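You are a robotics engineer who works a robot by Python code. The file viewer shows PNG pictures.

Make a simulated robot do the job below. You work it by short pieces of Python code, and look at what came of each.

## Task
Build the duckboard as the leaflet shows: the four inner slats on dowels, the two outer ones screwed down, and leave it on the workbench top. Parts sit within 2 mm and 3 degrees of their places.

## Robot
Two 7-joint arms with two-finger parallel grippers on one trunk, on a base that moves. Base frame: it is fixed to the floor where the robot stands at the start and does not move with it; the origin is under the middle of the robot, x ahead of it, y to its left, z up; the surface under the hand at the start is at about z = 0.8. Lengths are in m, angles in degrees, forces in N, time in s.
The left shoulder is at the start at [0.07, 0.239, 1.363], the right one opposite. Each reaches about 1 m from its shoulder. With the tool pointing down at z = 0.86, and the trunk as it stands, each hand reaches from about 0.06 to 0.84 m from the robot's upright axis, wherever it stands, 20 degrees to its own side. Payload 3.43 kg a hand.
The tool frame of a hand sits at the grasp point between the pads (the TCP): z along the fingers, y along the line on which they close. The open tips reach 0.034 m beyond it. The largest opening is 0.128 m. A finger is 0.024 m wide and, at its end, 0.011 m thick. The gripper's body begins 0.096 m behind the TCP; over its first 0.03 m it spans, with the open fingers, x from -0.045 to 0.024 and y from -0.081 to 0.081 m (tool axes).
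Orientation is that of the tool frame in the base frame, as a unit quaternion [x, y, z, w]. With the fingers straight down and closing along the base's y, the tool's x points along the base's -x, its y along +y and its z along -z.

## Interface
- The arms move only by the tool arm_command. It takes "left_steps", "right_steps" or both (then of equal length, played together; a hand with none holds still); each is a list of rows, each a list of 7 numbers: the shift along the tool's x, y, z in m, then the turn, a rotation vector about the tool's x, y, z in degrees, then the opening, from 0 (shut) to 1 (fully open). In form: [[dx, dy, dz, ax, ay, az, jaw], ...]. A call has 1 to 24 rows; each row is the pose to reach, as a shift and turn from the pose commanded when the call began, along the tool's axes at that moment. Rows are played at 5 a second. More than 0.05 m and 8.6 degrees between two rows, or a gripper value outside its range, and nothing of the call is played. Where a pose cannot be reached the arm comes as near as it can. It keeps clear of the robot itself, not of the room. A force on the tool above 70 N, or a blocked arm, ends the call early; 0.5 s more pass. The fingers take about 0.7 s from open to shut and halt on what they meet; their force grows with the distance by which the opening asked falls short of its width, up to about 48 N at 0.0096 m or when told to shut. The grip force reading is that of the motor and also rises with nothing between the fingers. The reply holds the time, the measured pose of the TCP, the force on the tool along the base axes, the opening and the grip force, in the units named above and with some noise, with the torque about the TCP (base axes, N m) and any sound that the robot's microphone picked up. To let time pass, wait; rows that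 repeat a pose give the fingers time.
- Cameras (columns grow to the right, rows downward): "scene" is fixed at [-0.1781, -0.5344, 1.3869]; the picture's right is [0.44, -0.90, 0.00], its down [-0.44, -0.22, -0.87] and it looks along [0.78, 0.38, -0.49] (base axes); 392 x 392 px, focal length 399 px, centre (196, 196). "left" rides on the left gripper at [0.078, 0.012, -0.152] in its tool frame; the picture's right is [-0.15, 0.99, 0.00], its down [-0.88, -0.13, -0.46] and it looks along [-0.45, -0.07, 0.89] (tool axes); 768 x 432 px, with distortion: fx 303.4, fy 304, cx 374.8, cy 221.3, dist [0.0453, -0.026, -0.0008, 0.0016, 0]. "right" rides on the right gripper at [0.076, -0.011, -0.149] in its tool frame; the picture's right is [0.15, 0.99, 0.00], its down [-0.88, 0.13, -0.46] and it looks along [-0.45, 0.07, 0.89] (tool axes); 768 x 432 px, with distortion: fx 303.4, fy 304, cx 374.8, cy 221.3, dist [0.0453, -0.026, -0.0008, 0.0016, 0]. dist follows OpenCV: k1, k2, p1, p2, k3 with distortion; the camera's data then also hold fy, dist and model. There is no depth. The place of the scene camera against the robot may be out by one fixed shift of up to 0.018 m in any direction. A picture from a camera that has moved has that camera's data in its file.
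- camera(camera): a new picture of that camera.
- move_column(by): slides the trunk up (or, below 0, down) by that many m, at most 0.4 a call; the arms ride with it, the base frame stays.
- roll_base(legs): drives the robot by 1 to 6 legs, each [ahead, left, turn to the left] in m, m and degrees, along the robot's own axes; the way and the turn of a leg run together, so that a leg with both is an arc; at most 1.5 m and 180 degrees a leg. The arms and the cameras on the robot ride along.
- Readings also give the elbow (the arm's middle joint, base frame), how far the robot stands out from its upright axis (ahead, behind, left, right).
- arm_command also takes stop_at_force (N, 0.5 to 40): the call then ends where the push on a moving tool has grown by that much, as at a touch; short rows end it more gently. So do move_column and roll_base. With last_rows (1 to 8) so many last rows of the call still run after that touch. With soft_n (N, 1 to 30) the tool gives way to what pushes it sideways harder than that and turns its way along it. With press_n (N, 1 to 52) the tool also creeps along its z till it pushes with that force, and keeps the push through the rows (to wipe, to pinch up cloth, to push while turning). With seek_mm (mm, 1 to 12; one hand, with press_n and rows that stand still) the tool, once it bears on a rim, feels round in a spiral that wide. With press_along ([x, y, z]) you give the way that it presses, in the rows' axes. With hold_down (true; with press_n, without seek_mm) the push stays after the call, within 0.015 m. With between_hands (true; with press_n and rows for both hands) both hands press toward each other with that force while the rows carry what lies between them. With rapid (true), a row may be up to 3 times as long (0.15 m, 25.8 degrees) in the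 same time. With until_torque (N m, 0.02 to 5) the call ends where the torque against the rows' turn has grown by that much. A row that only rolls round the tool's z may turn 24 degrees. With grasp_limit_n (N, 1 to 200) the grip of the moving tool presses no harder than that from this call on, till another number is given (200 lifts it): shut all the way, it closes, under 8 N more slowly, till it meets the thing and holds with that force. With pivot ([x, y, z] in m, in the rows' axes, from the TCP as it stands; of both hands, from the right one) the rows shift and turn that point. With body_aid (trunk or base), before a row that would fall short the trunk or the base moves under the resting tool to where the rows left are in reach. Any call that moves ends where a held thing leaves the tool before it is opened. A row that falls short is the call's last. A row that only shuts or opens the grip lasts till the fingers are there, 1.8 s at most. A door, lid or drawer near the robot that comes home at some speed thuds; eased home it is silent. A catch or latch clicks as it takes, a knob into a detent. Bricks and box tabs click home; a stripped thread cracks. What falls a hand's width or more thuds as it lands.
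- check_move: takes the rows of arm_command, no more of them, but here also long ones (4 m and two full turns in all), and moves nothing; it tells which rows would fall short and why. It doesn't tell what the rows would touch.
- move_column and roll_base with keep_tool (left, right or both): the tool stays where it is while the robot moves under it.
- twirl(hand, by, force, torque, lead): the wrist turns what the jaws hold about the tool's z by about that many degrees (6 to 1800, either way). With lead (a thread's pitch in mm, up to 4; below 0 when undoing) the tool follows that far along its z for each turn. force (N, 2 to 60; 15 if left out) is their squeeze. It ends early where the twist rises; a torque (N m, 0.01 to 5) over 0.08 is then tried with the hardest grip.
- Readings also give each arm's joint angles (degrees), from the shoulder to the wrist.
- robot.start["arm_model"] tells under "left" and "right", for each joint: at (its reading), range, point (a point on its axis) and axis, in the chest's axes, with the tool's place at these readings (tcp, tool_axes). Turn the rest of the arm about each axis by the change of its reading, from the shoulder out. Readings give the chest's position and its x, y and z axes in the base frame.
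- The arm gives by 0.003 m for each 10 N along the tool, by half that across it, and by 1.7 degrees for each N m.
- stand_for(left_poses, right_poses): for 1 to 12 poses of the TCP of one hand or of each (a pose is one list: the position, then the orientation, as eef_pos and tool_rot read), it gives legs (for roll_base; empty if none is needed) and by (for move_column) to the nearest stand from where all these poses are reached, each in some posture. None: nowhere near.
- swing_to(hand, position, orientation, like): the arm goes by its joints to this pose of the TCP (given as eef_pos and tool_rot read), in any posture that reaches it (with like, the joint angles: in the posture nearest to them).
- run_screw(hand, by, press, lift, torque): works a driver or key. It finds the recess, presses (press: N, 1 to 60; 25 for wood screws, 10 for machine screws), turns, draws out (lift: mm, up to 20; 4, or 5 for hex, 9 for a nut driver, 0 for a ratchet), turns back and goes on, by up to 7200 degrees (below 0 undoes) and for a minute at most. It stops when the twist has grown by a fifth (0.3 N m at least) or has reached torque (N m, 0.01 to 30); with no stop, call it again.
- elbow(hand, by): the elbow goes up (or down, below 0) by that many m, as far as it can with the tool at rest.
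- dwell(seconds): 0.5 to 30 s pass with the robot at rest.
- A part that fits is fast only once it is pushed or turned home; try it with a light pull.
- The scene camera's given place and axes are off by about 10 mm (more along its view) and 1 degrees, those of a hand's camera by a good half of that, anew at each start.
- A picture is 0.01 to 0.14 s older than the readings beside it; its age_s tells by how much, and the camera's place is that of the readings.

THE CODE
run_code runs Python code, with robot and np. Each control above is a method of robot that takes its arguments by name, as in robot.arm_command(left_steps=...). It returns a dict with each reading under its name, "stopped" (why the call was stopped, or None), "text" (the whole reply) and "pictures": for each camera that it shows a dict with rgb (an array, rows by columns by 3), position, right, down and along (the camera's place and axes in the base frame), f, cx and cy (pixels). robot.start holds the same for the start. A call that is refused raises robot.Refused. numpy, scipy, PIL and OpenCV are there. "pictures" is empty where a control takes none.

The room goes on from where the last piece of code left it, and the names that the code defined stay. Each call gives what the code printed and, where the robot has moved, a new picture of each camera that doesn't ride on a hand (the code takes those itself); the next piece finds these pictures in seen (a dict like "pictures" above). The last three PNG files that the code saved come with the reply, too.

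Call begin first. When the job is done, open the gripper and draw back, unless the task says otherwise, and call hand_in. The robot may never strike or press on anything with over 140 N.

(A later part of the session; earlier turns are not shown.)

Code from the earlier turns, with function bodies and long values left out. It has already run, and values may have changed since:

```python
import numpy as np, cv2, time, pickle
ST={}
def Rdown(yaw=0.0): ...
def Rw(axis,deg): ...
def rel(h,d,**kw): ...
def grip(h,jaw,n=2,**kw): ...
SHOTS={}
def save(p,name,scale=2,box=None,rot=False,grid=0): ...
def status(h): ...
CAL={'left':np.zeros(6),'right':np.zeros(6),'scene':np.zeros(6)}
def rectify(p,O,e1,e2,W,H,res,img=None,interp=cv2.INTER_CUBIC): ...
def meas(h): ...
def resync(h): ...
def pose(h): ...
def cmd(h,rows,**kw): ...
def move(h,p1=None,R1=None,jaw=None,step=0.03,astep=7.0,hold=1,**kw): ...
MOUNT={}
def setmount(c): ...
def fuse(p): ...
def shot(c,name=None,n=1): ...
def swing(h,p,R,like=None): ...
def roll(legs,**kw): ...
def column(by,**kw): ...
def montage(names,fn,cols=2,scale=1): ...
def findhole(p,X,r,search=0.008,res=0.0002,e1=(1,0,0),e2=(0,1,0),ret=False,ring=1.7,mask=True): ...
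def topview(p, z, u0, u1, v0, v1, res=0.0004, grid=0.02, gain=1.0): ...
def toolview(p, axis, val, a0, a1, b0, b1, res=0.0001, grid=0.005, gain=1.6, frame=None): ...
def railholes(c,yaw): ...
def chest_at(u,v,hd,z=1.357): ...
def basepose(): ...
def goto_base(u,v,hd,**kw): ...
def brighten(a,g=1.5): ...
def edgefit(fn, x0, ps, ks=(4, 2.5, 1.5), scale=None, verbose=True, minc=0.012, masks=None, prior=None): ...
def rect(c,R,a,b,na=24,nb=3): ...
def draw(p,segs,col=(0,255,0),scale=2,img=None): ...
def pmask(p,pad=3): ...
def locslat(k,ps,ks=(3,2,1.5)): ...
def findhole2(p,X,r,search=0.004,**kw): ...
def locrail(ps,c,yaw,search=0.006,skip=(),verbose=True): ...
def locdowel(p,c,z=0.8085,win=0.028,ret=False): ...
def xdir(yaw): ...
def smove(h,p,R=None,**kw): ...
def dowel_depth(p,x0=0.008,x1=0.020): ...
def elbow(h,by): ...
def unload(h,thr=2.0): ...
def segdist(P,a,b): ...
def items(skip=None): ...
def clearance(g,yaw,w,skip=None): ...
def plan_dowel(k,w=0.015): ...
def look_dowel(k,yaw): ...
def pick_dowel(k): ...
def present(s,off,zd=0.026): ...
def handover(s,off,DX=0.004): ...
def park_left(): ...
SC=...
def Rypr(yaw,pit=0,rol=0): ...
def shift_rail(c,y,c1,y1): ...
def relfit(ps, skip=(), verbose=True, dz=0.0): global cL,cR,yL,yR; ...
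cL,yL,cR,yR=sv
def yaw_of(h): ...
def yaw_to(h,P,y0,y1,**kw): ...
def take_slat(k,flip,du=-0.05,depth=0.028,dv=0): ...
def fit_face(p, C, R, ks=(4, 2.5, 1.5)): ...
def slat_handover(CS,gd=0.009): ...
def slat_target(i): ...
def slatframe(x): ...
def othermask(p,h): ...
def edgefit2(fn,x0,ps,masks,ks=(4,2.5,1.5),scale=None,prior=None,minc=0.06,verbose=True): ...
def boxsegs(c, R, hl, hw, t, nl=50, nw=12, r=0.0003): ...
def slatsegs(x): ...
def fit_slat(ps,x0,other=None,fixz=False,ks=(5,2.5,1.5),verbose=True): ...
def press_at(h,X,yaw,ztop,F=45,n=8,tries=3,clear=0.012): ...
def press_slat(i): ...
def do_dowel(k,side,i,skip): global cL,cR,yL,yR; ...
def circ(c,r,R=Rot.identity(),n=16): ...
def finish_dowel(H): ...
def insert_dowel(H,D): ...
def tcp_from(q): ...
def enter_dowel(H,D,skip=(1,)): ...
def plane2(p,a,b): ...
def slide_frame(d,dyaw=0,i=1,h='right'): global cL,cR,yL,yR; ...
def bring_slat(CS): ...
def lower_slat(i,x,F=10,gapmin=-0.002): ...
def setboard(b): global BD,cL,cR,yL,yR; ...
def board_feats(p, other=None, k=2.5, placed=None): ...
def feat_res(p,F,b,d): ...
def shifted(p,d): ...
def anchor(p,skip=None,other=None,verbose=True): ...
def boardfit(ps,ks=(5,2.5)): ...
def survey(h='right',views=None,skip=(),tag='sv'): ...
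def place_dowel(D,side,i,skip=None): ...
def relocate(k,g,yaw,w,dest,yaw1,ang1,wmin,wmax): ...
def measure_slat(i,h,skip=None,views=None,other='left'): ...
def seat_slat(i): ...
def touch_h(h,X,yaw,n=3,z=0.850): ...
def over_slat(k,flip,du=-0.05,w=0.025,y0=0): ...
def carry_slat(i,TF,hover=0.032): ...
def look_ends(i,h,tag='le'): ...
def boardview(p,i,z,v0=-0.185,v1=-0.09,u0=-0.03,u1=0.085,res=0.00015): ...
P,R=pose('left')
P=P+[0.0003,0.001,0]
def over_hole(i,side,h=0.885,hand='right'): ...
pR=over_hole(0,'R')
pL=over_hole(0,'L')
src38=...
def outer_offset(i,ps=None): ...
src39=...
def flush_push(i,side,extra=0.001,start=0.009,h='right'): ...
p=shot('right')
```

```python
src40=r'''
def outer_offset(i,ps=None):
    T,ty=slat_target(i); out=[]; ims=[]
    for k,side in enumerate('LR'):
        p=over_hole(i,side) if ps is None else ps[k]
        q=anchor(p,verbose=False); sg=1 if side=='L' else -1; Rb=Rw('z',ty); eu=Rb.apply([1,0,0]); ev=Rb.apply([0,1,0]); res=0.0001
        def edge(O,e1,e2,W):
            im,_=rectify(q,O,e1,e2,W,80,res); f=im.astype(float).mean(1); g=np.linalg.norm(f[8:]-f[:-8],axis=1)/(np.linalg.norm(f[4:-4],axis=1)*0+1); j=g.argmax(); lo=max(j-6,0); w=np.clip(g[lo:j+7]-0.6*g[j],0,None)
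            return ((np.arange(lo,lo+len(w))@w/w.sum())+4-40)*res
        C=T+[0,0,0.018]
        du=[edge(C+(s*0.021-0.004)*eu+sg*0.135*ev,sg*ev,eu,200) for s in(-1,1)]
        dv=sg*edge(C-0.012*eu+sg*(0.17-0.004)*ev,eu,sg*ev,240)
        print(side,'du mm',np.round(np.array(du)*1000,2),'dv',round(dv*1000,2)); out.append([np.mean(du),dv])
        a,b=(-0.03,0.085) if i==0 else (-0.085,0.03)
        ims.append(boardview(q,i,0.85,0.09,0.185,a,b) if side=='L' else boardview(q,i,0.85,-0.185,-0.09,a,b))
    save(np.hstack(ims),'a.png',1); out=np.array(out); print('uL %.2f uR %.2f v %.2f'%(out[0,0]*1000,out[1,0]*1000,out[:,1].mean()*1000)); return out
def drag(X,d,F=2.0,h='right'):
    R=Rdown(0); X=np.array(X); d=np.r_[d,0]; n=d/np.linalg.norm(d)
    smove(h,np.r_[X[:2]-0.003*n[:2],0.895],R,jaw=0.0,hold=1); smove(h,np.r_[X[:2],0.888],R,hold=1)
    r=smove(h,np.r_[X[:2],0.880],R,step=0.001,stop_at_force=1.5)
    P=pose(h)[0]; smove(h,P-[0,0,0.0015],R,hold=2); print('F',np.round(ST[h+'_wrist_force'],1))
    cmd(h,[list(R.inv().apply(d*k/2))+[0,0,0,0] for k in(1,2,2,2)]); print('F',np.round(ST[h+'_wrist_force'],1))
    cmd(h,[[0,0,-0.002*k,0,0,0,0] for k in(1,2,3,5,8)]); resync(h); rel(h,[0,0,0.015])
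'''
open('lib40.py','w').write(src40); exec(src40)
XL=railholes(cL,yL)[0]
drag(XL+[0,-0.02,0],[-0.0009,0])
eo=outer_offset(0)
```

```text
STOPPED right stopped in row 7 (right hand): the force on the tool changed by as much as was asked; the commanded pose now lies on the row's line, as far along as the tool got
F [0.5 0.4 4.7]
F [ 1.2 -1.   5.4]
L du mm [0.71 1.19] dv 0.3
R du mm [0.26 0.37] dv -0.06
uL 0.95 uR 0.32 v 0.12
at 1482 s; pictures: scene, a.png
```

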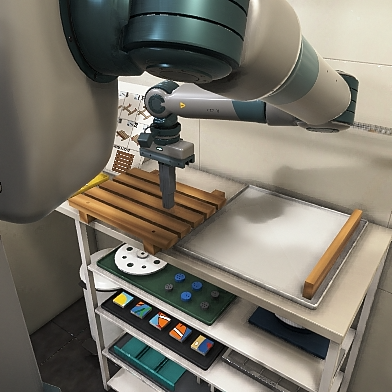

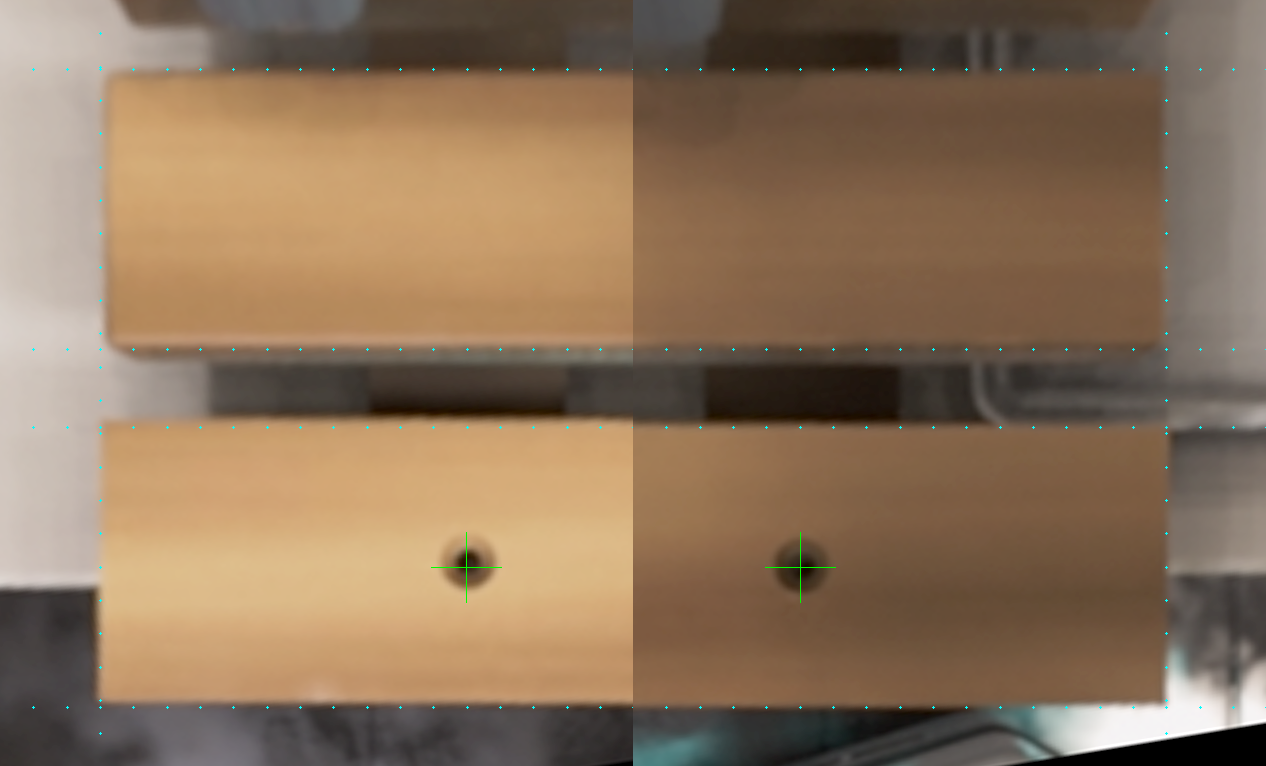

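```python
drag(XL+[0,-0.02,0],[-0.0023,0])
eo=outer_offset(0)
```

```text
STOPPED right stopped in row 8 (right hand): the force on the tool changed by as much as was asked; the commanded pose now lies on the row's line, as far along as the tool got
F [-0.5 -2.   6.3]
F [ 3.2 -0.8  4.8]
L du mm [0.33 0.83] dv 0.33
R du mm [-1.75  0.36] dv 0.03
uL 0.58 uR -0.70 v 0.18
at 1495 s; pictures: scene, a.png
```

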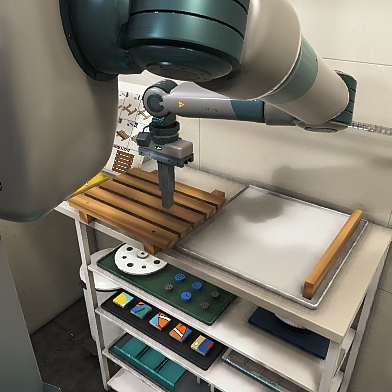

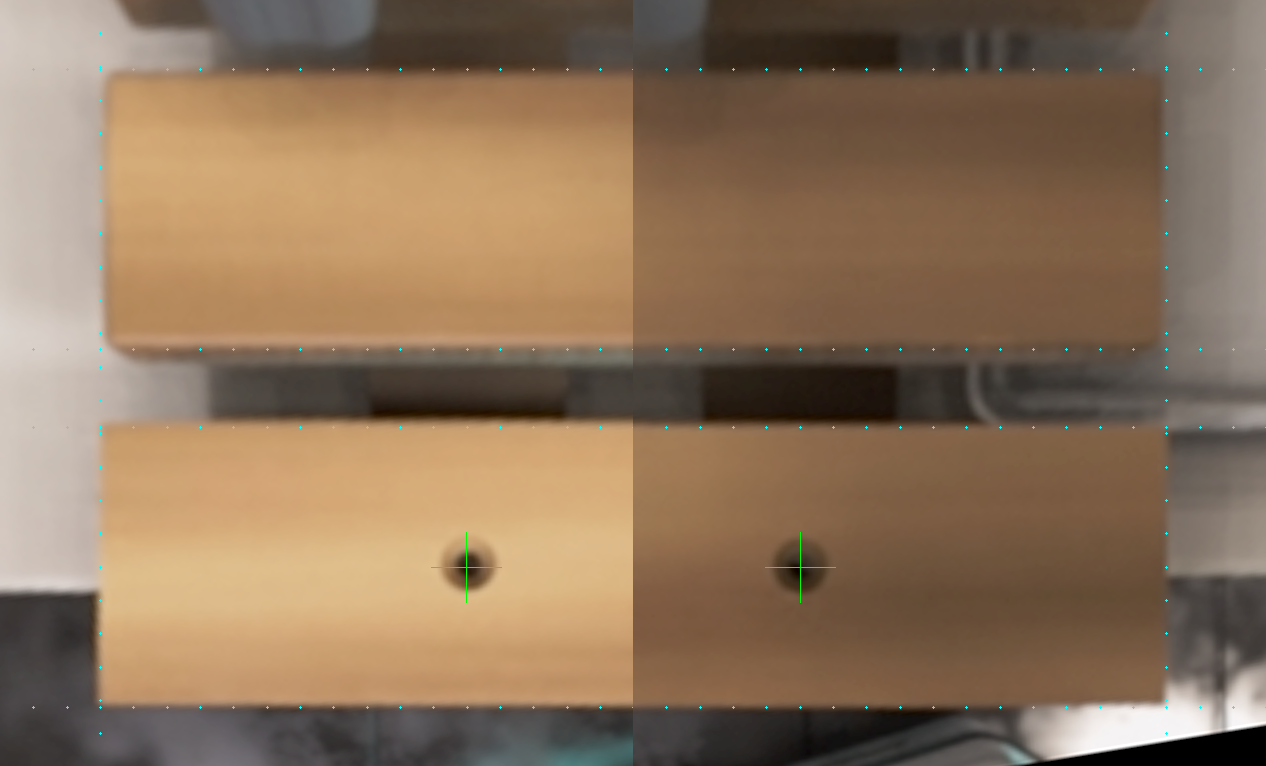

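```python
src41=r'''
def locscrew(p,k,z=0.808,win=0.032):
    hd,tp=np.array(SC[k][0]),np.array(SC[k][1]); c=(hd+tp)/2
    res=0.0002; N=int(2*win/res); O=np.array([c[0]-win,c[1]-win,z])
    im,X=rectify(p,O,[1,0,0],[0,1,0],N,N,res); f=cv2.GaussianBlur(im.astype(np.float32),(0,0),1.5)+1
    pm,_=rectify(p,O,[1,0,0],[0,1,0],N,N,res,img=pmask(p,2),interp=cv2.INTER_NEAREST)
    r=f[...,2]/f[...,1]; bg=np.median(r[pm>0]); near=segdist(X.reshape(-1,3)[:,:2],hd,tp).reshape(N,N)<0.009
    wgt=np.clip(r-bg-0.15,0,0.3)*(pm>0)*near
    m=(wgt>0.05).astype(np.uint8); n,lab,st,cen=cv2.connectedComponentsWithStats(m); i=1+st[1:,4].argmax()
    P=X[lab==i][:,:2]; w=wgt[lab==i]; mu=(P*w[:,None]).sum(0)/w.sum(); d=np.linalg.svd((P-mu)*np.sqrt(w)[:,None],full_matrices=False)[2][0]
    if d@(hd-tp)<0: d=-d
    t=(P-mu)@d; return mu+d*t.max(),mu+d*t.min(),t.max()-t.min()
def plan_screw(k,w=0.012,prot=0.019):
    hd,tp=np.array(SC[k][0]),np.array(SC[k][1]); d=(hd-tp)/np.linalg.norm(hd-tp)
    ang=np.degrees(np.arctan2(-d[1],-d[0])); s=1
    if not -60<ang<125: ang=ang-180 if ang>0 else ang+180; s=-1
    g=hd-d*(prot+0.012); return ang,s,g,clearance(g,ang,w,('s',k))
'''
open('lib41.py','w').write(src41); exec(src41)
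smove('right',[0.56,-0.02,0.98],Rypr(0,0,20),jaw=0.16)
smove('left',[0.59,0.41,0.90],Rypr(0,8),jaw=1.0,hold=2); p=shot('left','y4',n=3)
for k in SC:
    a,b,L=locscrew(p,k); print(k,a,b,L); SC[k]=[a,b]
for k in SC: print(k,plan_screw(k))
save(topview(p,0.808,0.50,0.64,0.33,0.49,res=0.00014,grid=0.01),'a.png',1)
```

```text
1 [0.6067 0.3814] [0.5788 0.3474] 0.04400283267948603
2 [0.6064 0.4262] [0.5621 0.4173] 0.04518492803830983
3 [0.5834 0.4612] [0.6224 0.4752] 0.041451744192673085
4 [0.5471 0.4633] [0.5207 0.4273] 0.044695154178585925
1 (np.float64(50.700111583965935), -1, array([0.5871, 0.3574]), np.float64(0.0018653194968121234))
2 (np.float64(11.3372443228061), -1, array([0.576 , 0.4201]), np.float64(0.01759795809200952))
3 (np.float64(19.79968374943012), 1, array([0.6126, 0.4717]), np.float64(0.02085685320540426))
4 (np.float64(53.6938548314652), -1, array([0.5288, 0.4383]), np.float64(0.01932304780478646))
at 1499 s; pictures: scene, a.png
```

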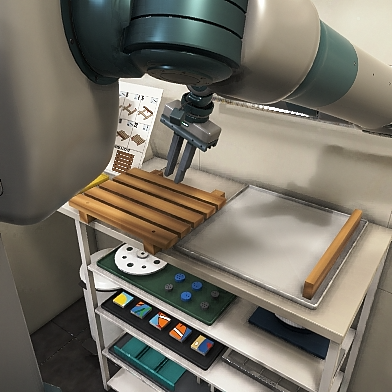

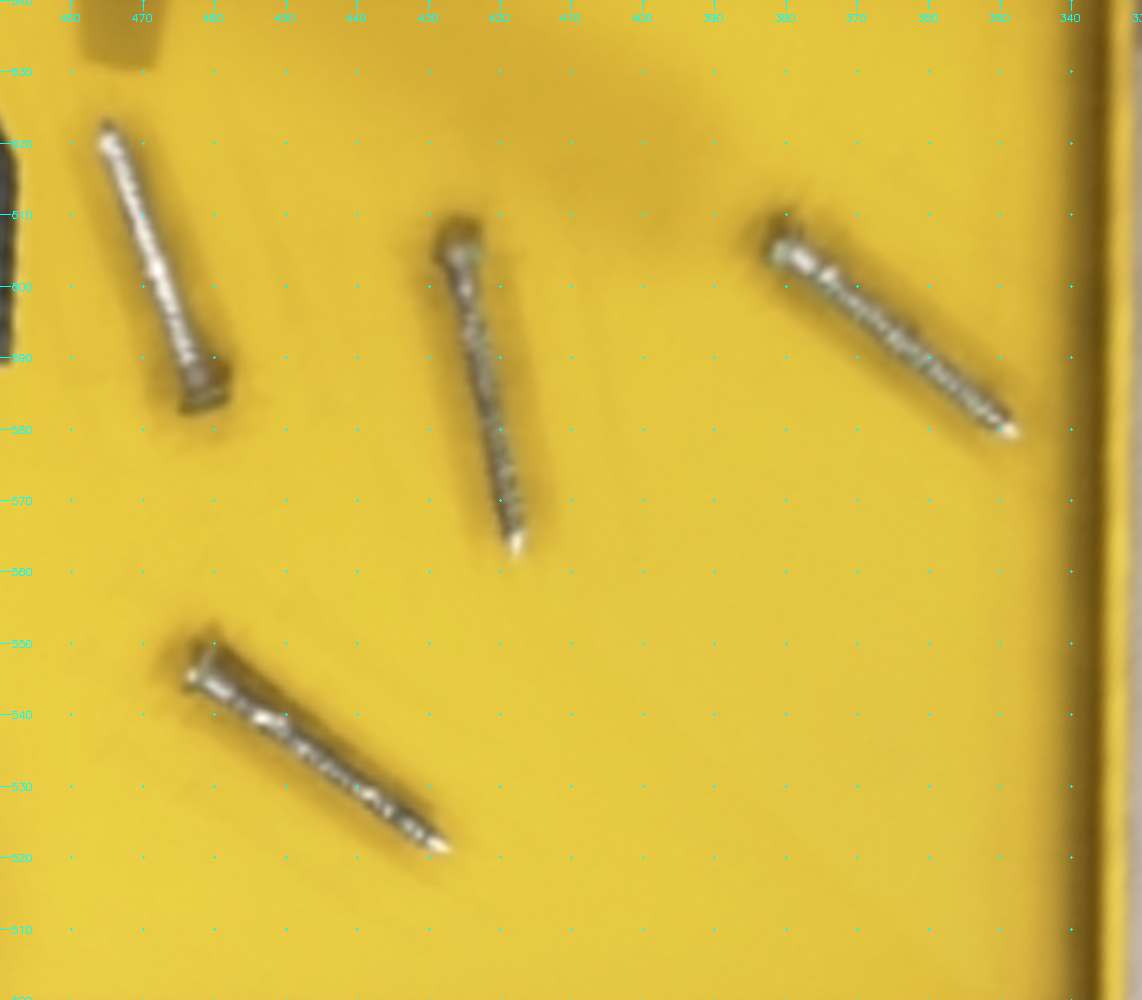

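```python
import inspect, os
import re
def src(name):
    best=None
    for i in ['']+list(range(2,60)):
        fn=f'lib{i}.py'
        if not os.path.exists(fn): continue
        t=open(fn).read()
        m=re.search(r'^def '+name+r'\(.*?(?=^\S|\Z)',t[0:],re.S|re.M) if False else None
        lines=t.split('\n')
        for k,l in enumerate(lines):
            if l.startswith('def '+name+'('):
                j=k+1
                while j<len(lines) and (lines[j].startswith((' ','\t')) or lines[j]==''): j+=1
                best=(fn,'\n'.join(lines[k:j]).rstrip())
    return best
for n in ['pose','meas','resync','upd','status','smove','move','rel','grip','cmd','unload','shot','save','present','toolview','topview','Rypr','Rdown','xdir','plan_screw','locscrew','handover','over_hole','anchor','tcp_from','clearance']:
    s=src(n)
    print('#',s[0] if s else None); print(s[1] if s else n+' missing')
```

```text
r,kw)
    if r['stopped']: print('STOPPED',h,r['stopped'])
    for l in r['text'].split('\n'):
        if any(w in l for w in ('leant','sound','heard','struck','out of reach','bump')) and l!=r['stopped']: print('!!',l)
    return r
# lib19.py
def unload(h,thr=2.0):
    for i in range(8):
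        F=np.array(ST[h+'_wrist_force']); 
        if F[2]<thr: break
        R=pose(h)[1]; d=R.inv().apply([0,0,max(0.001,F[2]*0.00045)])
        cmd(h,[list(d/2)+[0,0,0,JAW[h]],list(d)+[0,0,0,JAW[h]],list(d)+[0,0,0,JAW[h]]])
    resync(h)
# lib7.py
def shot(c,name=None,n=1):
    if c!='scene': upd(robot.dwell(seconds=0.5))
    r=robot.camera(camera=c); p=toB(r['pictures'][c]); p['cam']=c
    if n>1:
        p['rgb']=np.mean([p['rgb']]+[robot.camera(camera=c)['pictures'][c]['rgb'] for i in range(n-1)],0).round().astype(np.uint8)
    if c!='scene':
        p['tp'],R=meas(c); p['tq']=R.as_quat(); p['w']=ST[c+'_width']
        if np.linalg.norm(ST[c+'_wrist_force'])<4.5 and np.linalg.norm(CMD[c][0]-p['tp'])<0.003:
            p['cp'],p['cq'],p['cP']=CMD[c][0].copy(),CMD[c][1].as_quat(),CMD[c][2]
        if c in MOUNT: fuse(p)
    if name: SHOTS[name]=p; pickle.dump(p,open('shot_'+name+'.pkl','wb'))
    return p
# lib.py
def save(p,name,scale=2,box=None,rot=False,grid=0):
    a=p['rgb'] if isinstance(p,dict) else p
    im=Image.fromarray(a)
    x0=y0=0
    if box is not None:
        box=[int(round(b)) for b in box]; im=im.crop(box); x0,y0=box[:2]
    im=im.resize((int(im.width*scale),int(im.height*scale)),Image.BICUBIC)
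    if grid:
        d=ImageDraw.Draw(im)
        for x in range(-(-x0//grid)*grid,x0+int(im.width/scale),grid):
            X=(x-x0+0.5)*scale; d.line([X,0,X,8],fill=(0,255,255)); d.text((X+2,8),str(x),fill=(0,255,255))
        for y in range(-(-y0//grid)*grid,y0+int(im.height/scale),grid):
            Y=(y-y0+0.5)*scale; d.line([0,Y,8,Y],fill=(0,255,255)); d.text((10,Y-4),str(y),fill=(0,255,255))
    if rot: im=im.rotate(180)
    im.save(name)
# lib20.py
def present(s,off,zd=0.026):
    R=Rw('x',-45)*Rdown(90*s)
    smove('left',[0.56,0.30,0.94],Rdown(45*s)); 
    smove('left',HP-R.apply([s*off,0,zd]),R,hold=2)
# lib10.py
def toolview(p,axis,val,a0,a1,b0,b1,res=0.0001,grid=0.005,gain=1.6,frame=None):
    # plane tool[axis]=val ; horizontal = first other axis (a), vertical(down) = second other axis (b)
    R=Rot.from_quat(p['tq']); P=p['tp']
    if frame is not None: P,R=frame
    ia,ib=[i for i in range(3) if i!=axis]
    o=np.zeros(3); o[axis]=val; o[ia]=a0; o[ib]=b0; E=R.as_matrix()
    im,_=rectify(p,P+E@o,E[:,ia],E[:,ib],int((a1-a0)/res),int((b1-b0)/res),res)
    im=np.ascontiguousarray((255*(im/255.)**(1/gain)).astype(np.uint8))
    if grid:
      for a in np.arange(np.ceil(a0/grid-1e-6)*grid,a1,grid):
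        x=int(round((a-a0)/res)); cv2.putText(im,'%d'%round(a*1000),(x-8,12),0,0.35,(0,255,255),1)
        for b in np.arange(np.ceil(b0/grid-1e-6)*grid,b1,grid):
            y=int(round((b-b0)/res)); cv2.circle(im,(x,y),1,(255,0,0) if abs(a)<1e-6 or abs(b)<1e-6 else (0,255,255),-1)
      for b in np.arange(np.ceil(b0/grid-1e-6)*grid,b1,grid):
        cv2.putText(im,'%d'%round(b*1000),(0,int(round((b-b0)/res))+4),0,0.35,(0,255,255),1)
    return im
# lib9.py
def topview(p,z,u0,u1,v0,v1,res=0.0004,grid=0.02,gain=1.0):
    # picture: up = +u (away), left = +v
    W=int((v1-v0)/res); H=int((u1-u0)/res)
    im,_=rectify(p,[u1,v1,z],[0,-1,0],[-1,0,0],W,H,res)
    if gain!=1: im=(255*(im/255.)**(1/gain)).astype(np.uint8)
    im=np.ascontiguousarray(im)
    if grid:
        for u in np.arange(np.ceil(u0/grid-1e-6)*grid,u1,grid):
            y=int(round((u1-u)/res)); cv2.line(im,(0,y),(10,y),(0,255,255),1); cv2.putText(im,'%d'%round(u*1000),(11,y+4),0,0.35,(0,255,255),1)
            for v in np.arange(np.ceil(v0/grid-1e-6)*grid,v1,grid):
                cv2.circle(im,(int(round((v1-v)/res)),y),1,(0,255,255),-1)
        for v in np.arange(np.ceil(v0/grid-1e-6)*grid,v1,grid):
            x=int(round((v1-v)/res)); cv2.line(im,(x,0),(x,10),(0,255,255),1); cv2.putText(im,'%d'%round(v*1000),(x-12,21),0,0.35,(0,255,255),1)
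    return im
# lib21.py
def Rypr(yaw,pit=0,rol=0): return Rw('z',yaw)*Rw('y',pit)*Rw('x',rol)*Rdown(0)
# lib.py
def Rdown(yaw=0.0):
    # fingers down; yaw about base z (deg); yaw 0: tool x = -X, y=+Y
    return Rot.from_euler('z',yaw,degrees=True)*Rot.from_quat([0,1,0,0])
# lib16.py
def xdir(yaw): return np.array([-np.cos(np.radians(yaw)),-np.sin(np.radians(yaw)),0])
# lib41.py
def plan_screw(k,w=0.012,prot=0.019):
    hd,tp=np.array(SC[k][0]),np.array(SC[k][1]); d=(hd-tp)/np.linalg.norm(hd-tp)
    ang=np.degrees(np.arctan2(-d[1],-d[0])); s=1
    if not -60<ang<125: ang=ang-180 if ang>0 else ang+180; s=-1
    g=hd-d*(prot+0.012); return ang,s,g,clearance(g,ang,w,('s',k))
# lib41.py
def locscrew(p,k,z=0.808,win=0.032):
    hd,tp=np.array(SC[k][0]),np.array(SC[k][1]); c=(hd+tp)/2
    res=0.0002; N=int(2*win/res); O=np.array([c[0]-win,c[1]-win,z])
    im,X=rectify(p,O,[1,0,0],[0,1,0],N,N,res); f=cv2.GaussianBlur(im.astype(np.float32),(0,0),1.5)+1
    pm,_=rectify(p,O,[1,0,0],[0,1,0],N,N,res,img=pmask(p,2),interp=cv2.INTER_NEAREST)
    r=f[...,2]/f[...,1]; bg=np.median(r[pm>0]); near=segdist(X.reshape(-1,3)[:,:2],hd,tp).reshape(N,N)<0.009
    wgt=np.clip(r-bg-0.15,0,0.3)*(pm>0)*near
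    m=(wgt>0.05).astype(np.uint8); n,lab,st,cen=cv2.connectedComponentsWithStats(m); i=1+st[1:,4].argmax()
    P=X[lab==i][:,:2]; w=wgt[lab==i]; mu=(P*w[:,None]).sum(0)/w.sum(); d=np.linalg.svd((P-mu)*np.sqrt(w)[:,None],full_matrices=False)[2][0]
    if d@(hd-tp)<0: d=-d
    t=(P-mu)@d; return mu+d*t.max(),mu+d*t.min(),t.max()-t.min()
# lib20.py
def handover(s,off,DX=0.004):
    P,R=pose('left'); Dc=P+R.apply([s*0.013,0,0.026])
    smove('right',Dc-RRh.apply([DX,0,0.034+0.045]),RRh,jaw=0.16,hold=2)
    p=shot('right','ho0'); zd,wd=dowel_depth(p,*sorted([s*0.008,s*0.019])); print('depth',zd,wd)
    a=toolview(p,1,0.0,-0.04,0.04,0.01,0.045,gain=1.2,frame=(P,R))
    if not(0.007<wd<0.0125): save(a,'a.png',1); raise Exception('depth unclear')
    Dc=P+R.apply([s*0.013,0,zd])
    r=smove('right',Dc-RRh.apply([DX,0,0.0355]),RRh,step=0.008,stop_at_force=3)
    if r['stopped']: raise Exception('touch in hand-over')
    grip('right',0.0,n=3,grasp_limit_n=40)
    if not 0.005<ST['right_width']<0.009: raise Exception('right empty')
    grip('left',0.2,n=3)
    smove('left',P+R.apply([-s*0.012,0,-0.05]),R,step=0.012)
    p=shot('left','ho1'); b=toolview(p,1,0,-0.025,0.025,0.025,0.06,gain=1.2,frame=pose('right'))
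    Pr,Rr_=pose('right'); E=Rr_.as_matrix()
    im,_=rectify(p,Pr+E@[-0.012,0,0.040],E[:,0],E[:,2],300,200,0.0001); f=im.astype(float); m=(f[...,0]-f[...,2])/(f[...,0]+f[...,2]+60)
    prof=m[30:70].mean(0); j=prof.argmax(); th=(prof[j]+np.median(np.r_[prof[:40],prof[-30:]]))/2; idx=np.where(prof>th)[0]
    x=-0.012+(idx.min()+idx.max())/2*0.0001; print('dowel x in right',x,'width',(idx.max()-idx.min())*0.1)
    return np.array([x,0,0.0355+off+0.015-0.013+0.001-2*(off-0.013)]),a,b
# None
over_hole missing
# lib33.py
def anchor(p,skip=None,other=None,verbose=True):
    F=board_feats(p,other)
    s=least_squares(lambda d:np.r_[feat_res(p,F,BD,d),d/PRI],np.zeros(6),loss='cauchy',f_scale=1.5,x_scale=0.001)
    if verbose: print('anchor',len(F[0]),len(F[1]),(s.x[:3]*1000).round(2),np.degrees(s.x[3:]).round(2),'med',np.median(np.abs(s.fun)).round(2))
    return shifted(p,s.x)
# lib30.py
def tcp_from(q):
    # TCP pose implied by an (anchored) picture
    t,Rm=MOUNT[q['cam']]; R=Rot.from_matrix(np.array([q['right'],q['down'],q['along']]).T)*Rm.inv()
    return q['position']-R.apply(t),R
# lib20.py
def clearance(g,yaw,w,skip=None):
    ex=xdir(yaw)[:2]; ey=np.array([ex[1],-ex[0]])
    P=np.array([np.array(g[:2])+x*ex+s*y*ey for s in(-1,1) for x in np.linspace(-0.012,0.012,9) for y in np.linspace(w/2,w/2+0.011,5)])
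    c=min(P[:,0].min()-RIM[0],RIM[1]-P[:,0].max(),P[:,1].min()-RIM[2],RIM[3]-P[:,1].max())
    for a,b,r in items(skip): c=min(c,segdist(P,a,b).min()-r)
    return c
at 1499 s; pictures: none, as the robot has not moved
```

```python
for n in ['pose','meas','resync','upd','status','smove','move','rel','grip','cmd','fuse']:
    s=src(n)
    print('#',s[0] if s else None); print(s[1] if s else n+' missing')
```

```text
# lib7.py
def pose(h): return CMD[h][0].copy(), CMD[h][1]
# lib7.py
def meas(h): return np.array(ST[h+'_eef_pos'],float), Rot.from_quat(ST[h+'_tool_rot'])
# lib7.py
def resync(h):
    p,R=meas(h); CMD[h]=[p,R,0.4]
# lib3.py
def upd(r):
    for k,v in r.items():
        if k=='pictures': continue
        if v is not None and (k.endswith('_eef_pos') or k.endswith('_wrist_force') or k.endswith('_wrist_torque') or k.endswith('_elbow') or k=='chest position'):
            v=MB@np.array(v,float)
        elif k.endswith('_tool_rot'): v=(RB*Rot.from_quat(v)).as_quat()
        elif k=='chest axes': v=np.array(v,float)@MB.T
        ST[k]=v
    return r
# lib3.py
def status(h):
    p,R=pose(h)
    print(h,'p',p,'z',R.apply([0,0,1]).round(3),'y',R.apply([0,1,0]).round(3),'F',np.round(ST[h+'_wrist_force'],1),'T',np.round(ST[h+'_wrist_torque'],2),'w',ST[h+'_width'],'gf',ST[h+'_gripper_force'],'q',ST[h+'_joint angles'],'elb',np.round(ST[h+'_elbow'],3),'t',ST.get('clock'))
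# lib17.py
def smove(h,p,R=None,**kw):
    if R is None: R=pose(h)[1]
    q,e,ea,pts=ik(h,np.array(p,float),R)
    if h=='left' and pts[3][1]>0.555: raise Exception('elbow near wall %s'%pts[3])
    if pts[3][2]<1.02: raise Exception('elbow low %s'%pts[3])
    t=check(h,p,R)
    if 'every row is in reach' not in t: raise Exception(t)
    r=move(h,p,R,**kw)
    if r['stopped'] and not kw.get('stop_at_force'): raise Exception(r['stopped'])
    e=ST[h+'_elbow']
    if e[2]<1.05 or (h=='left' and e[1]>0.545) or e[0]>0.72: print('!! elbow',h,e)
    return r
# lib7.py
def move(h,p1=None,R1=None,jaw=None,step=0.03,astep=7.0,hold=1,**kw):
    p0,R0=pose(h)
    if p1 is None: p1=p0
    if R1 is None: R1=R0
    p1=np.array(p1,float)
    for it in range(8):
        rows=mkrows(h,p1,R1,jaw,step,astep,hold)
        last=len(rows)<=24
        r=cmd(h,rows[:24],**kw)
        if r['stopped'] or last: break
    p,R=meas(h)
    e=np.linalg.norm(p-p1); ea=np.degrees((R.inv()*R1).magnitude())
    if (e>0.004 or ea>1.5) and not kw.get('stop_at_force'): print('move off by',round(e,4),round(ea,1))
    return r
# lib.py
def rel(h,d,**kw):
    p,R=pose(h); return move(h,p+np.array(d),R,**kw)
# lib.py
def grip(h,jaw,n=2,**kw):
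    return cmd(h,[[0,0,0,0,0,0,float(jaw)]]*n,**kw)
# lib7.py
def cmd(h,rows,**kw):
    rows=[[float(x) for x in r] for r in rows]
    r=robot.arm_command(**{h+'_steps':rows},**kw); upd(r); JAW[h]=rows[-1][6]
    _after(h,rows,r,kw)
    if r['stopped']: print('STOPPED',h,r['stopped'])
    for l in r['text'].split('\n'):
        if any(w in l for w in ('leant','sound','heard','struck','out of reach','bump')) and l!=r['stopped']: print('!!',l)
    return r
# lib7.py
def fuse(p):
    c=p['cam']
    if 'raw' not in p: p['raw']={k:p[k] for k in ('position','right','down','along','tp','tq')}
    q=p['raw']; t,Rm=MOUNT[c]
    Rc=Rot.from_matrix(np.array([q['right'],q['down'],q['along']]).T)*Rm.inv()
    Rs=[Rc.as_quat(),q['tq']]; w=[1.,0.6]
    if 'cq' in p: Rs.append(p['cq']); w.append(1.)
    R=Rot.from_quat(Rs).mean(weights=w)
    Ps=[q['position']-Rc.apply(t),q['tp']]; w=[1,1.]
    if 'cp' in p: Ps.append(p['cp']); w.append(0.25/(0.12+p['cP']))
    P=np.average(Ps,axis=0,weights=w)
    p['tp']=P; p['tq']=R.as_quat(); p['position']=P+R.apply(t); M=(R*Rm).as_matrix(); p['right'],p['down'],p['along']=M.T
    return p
at 1499 s; pictures: none, as the robot has not moved
```

```python
for n in ['tri','rays','onz','proj','montage','railholes','slat_target','slide_frame','flush_push','drag','findhole2','boardview','park_left']:
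    s=src(n)
    print('#',s[0] if s else None); print(s[1] if s else n+' missing')
save(SHOTS['L0'],'a.png',1.5); save(SHOTS['cl5'],'b.png',1.5); save(SHOTS['leaf2'],'c.png',1.8)
```

```text
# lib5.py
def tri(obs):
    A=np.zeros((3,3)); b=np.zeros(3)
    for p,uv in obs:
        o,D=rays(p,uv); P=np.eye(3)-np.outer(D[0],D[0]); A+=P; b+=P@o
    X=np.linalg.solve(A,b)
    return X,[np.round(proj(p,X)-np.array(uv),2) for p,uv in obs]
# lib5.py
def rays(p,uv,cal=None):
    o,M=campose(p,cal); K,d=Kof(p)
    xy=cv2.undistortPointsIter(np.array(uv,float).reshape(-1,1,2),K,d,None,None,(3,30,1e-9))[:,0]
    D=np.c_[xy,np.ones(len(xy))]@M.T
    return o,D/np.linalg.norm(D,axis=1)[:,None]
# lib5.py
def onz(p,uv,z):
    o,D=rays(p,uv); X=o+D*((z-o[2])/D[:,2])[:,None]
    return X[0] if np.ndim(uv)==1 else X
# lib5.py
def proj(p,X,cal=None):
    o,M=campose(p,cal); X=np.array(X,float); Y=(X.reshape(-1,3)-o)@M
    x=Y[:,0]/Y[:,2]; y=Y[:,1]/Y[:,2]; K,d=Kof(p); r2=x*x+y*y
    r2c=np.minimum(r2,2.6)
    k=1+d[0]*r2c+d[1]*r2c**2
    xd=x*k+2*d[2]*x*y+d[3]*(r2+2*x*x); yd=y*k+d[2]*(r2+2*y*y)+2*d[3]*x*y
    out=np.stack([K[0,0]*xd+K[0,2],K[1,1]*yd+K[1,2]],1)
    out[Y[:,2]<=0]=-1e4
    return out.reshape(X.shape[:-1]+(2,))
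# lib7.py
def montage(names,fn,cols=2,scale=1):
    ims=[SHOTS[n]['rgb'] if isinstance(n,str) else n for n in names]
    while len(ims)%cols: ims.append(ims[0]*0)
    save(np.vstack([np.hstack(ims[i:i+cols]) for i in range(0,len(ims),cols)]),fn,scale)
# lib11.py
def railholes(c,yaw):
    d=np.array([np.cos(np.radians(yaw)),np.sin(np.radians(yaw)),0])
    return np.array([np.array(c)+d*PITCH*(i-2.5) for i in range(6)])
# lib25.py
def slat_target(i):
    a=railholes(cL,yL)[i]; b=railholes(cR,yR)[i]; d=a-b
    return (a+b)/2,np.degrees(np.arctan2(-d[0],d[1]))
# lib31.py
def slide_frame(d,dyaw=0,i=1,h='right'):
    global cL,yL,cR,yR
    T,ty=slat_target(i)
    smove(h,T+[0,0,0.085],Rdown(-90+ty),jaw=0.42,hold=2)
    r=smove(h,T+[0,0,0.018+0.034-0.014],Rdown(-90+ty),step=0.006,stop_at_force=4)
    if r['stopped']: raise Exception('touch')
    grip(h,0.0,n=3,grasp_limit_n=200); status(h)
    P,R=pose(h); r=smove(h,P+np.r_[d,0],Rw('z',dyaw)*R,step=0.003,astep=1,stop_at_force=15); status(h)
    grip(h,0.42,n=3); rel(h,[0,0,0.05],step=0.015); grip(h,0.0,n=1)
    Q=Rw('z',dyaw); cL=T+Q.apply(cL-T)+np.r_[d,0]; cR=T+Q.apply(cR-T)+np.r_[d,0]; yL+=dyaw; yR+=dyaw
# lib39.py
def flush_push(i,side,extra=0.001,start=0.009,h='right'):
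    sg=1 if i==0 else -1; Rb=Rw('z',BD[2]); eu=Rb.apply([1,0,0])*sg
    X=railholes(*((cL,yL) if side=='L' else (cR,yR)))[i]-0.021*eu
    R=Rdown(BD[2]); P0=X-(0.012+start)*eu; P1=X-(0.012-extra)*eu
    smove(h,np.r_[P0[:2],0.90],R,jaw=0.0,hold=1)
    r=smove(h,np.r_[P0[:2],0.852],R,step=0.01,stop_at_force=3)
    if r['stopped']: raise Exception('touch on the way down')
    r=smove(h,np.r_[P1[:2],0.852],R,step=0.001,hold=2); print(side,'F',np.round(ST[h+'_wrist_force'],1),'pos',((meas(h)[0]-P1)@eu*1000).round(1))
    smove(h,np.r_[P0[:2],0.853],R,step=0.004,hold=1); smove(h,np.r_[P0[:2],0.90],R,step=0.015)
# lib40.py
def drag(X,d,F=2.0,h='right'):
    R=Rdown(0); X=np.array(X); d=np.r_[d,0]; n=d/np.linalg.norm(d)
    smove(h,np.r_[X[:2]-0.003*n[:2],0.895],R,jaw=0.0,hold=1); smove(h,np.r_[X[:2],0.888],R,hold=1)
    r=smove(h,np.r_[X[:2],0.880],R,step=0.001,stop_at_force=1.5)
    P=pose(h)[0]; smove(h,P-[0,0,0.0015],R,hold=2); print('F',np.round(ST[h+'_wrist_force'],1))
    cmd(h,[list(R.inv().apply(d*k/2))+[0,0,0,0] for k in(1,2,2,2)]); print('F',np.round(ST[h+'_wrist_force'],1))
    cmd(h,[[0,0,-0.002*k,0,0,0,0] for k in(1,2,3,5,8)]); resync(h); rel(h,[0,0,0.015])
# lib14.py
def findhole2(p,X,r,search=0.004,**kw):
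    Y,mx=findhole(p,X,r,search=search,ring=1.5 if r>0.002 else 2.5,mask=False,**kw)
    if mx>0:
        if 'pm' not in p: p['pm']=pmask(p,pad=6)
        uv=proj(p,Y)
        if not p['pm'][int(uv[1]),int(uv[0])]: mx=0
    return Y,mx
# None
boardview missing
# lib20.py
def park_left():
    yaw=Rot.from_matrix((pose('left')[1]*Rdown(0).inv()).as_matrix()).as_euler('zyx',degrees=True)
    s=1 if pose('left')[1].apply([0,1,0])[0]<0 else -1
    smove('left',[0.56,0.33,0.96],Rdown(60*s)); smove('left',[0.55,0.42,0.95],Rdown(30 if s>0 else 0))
at 1499 s; pictures: a.png, b.png, c.png
```

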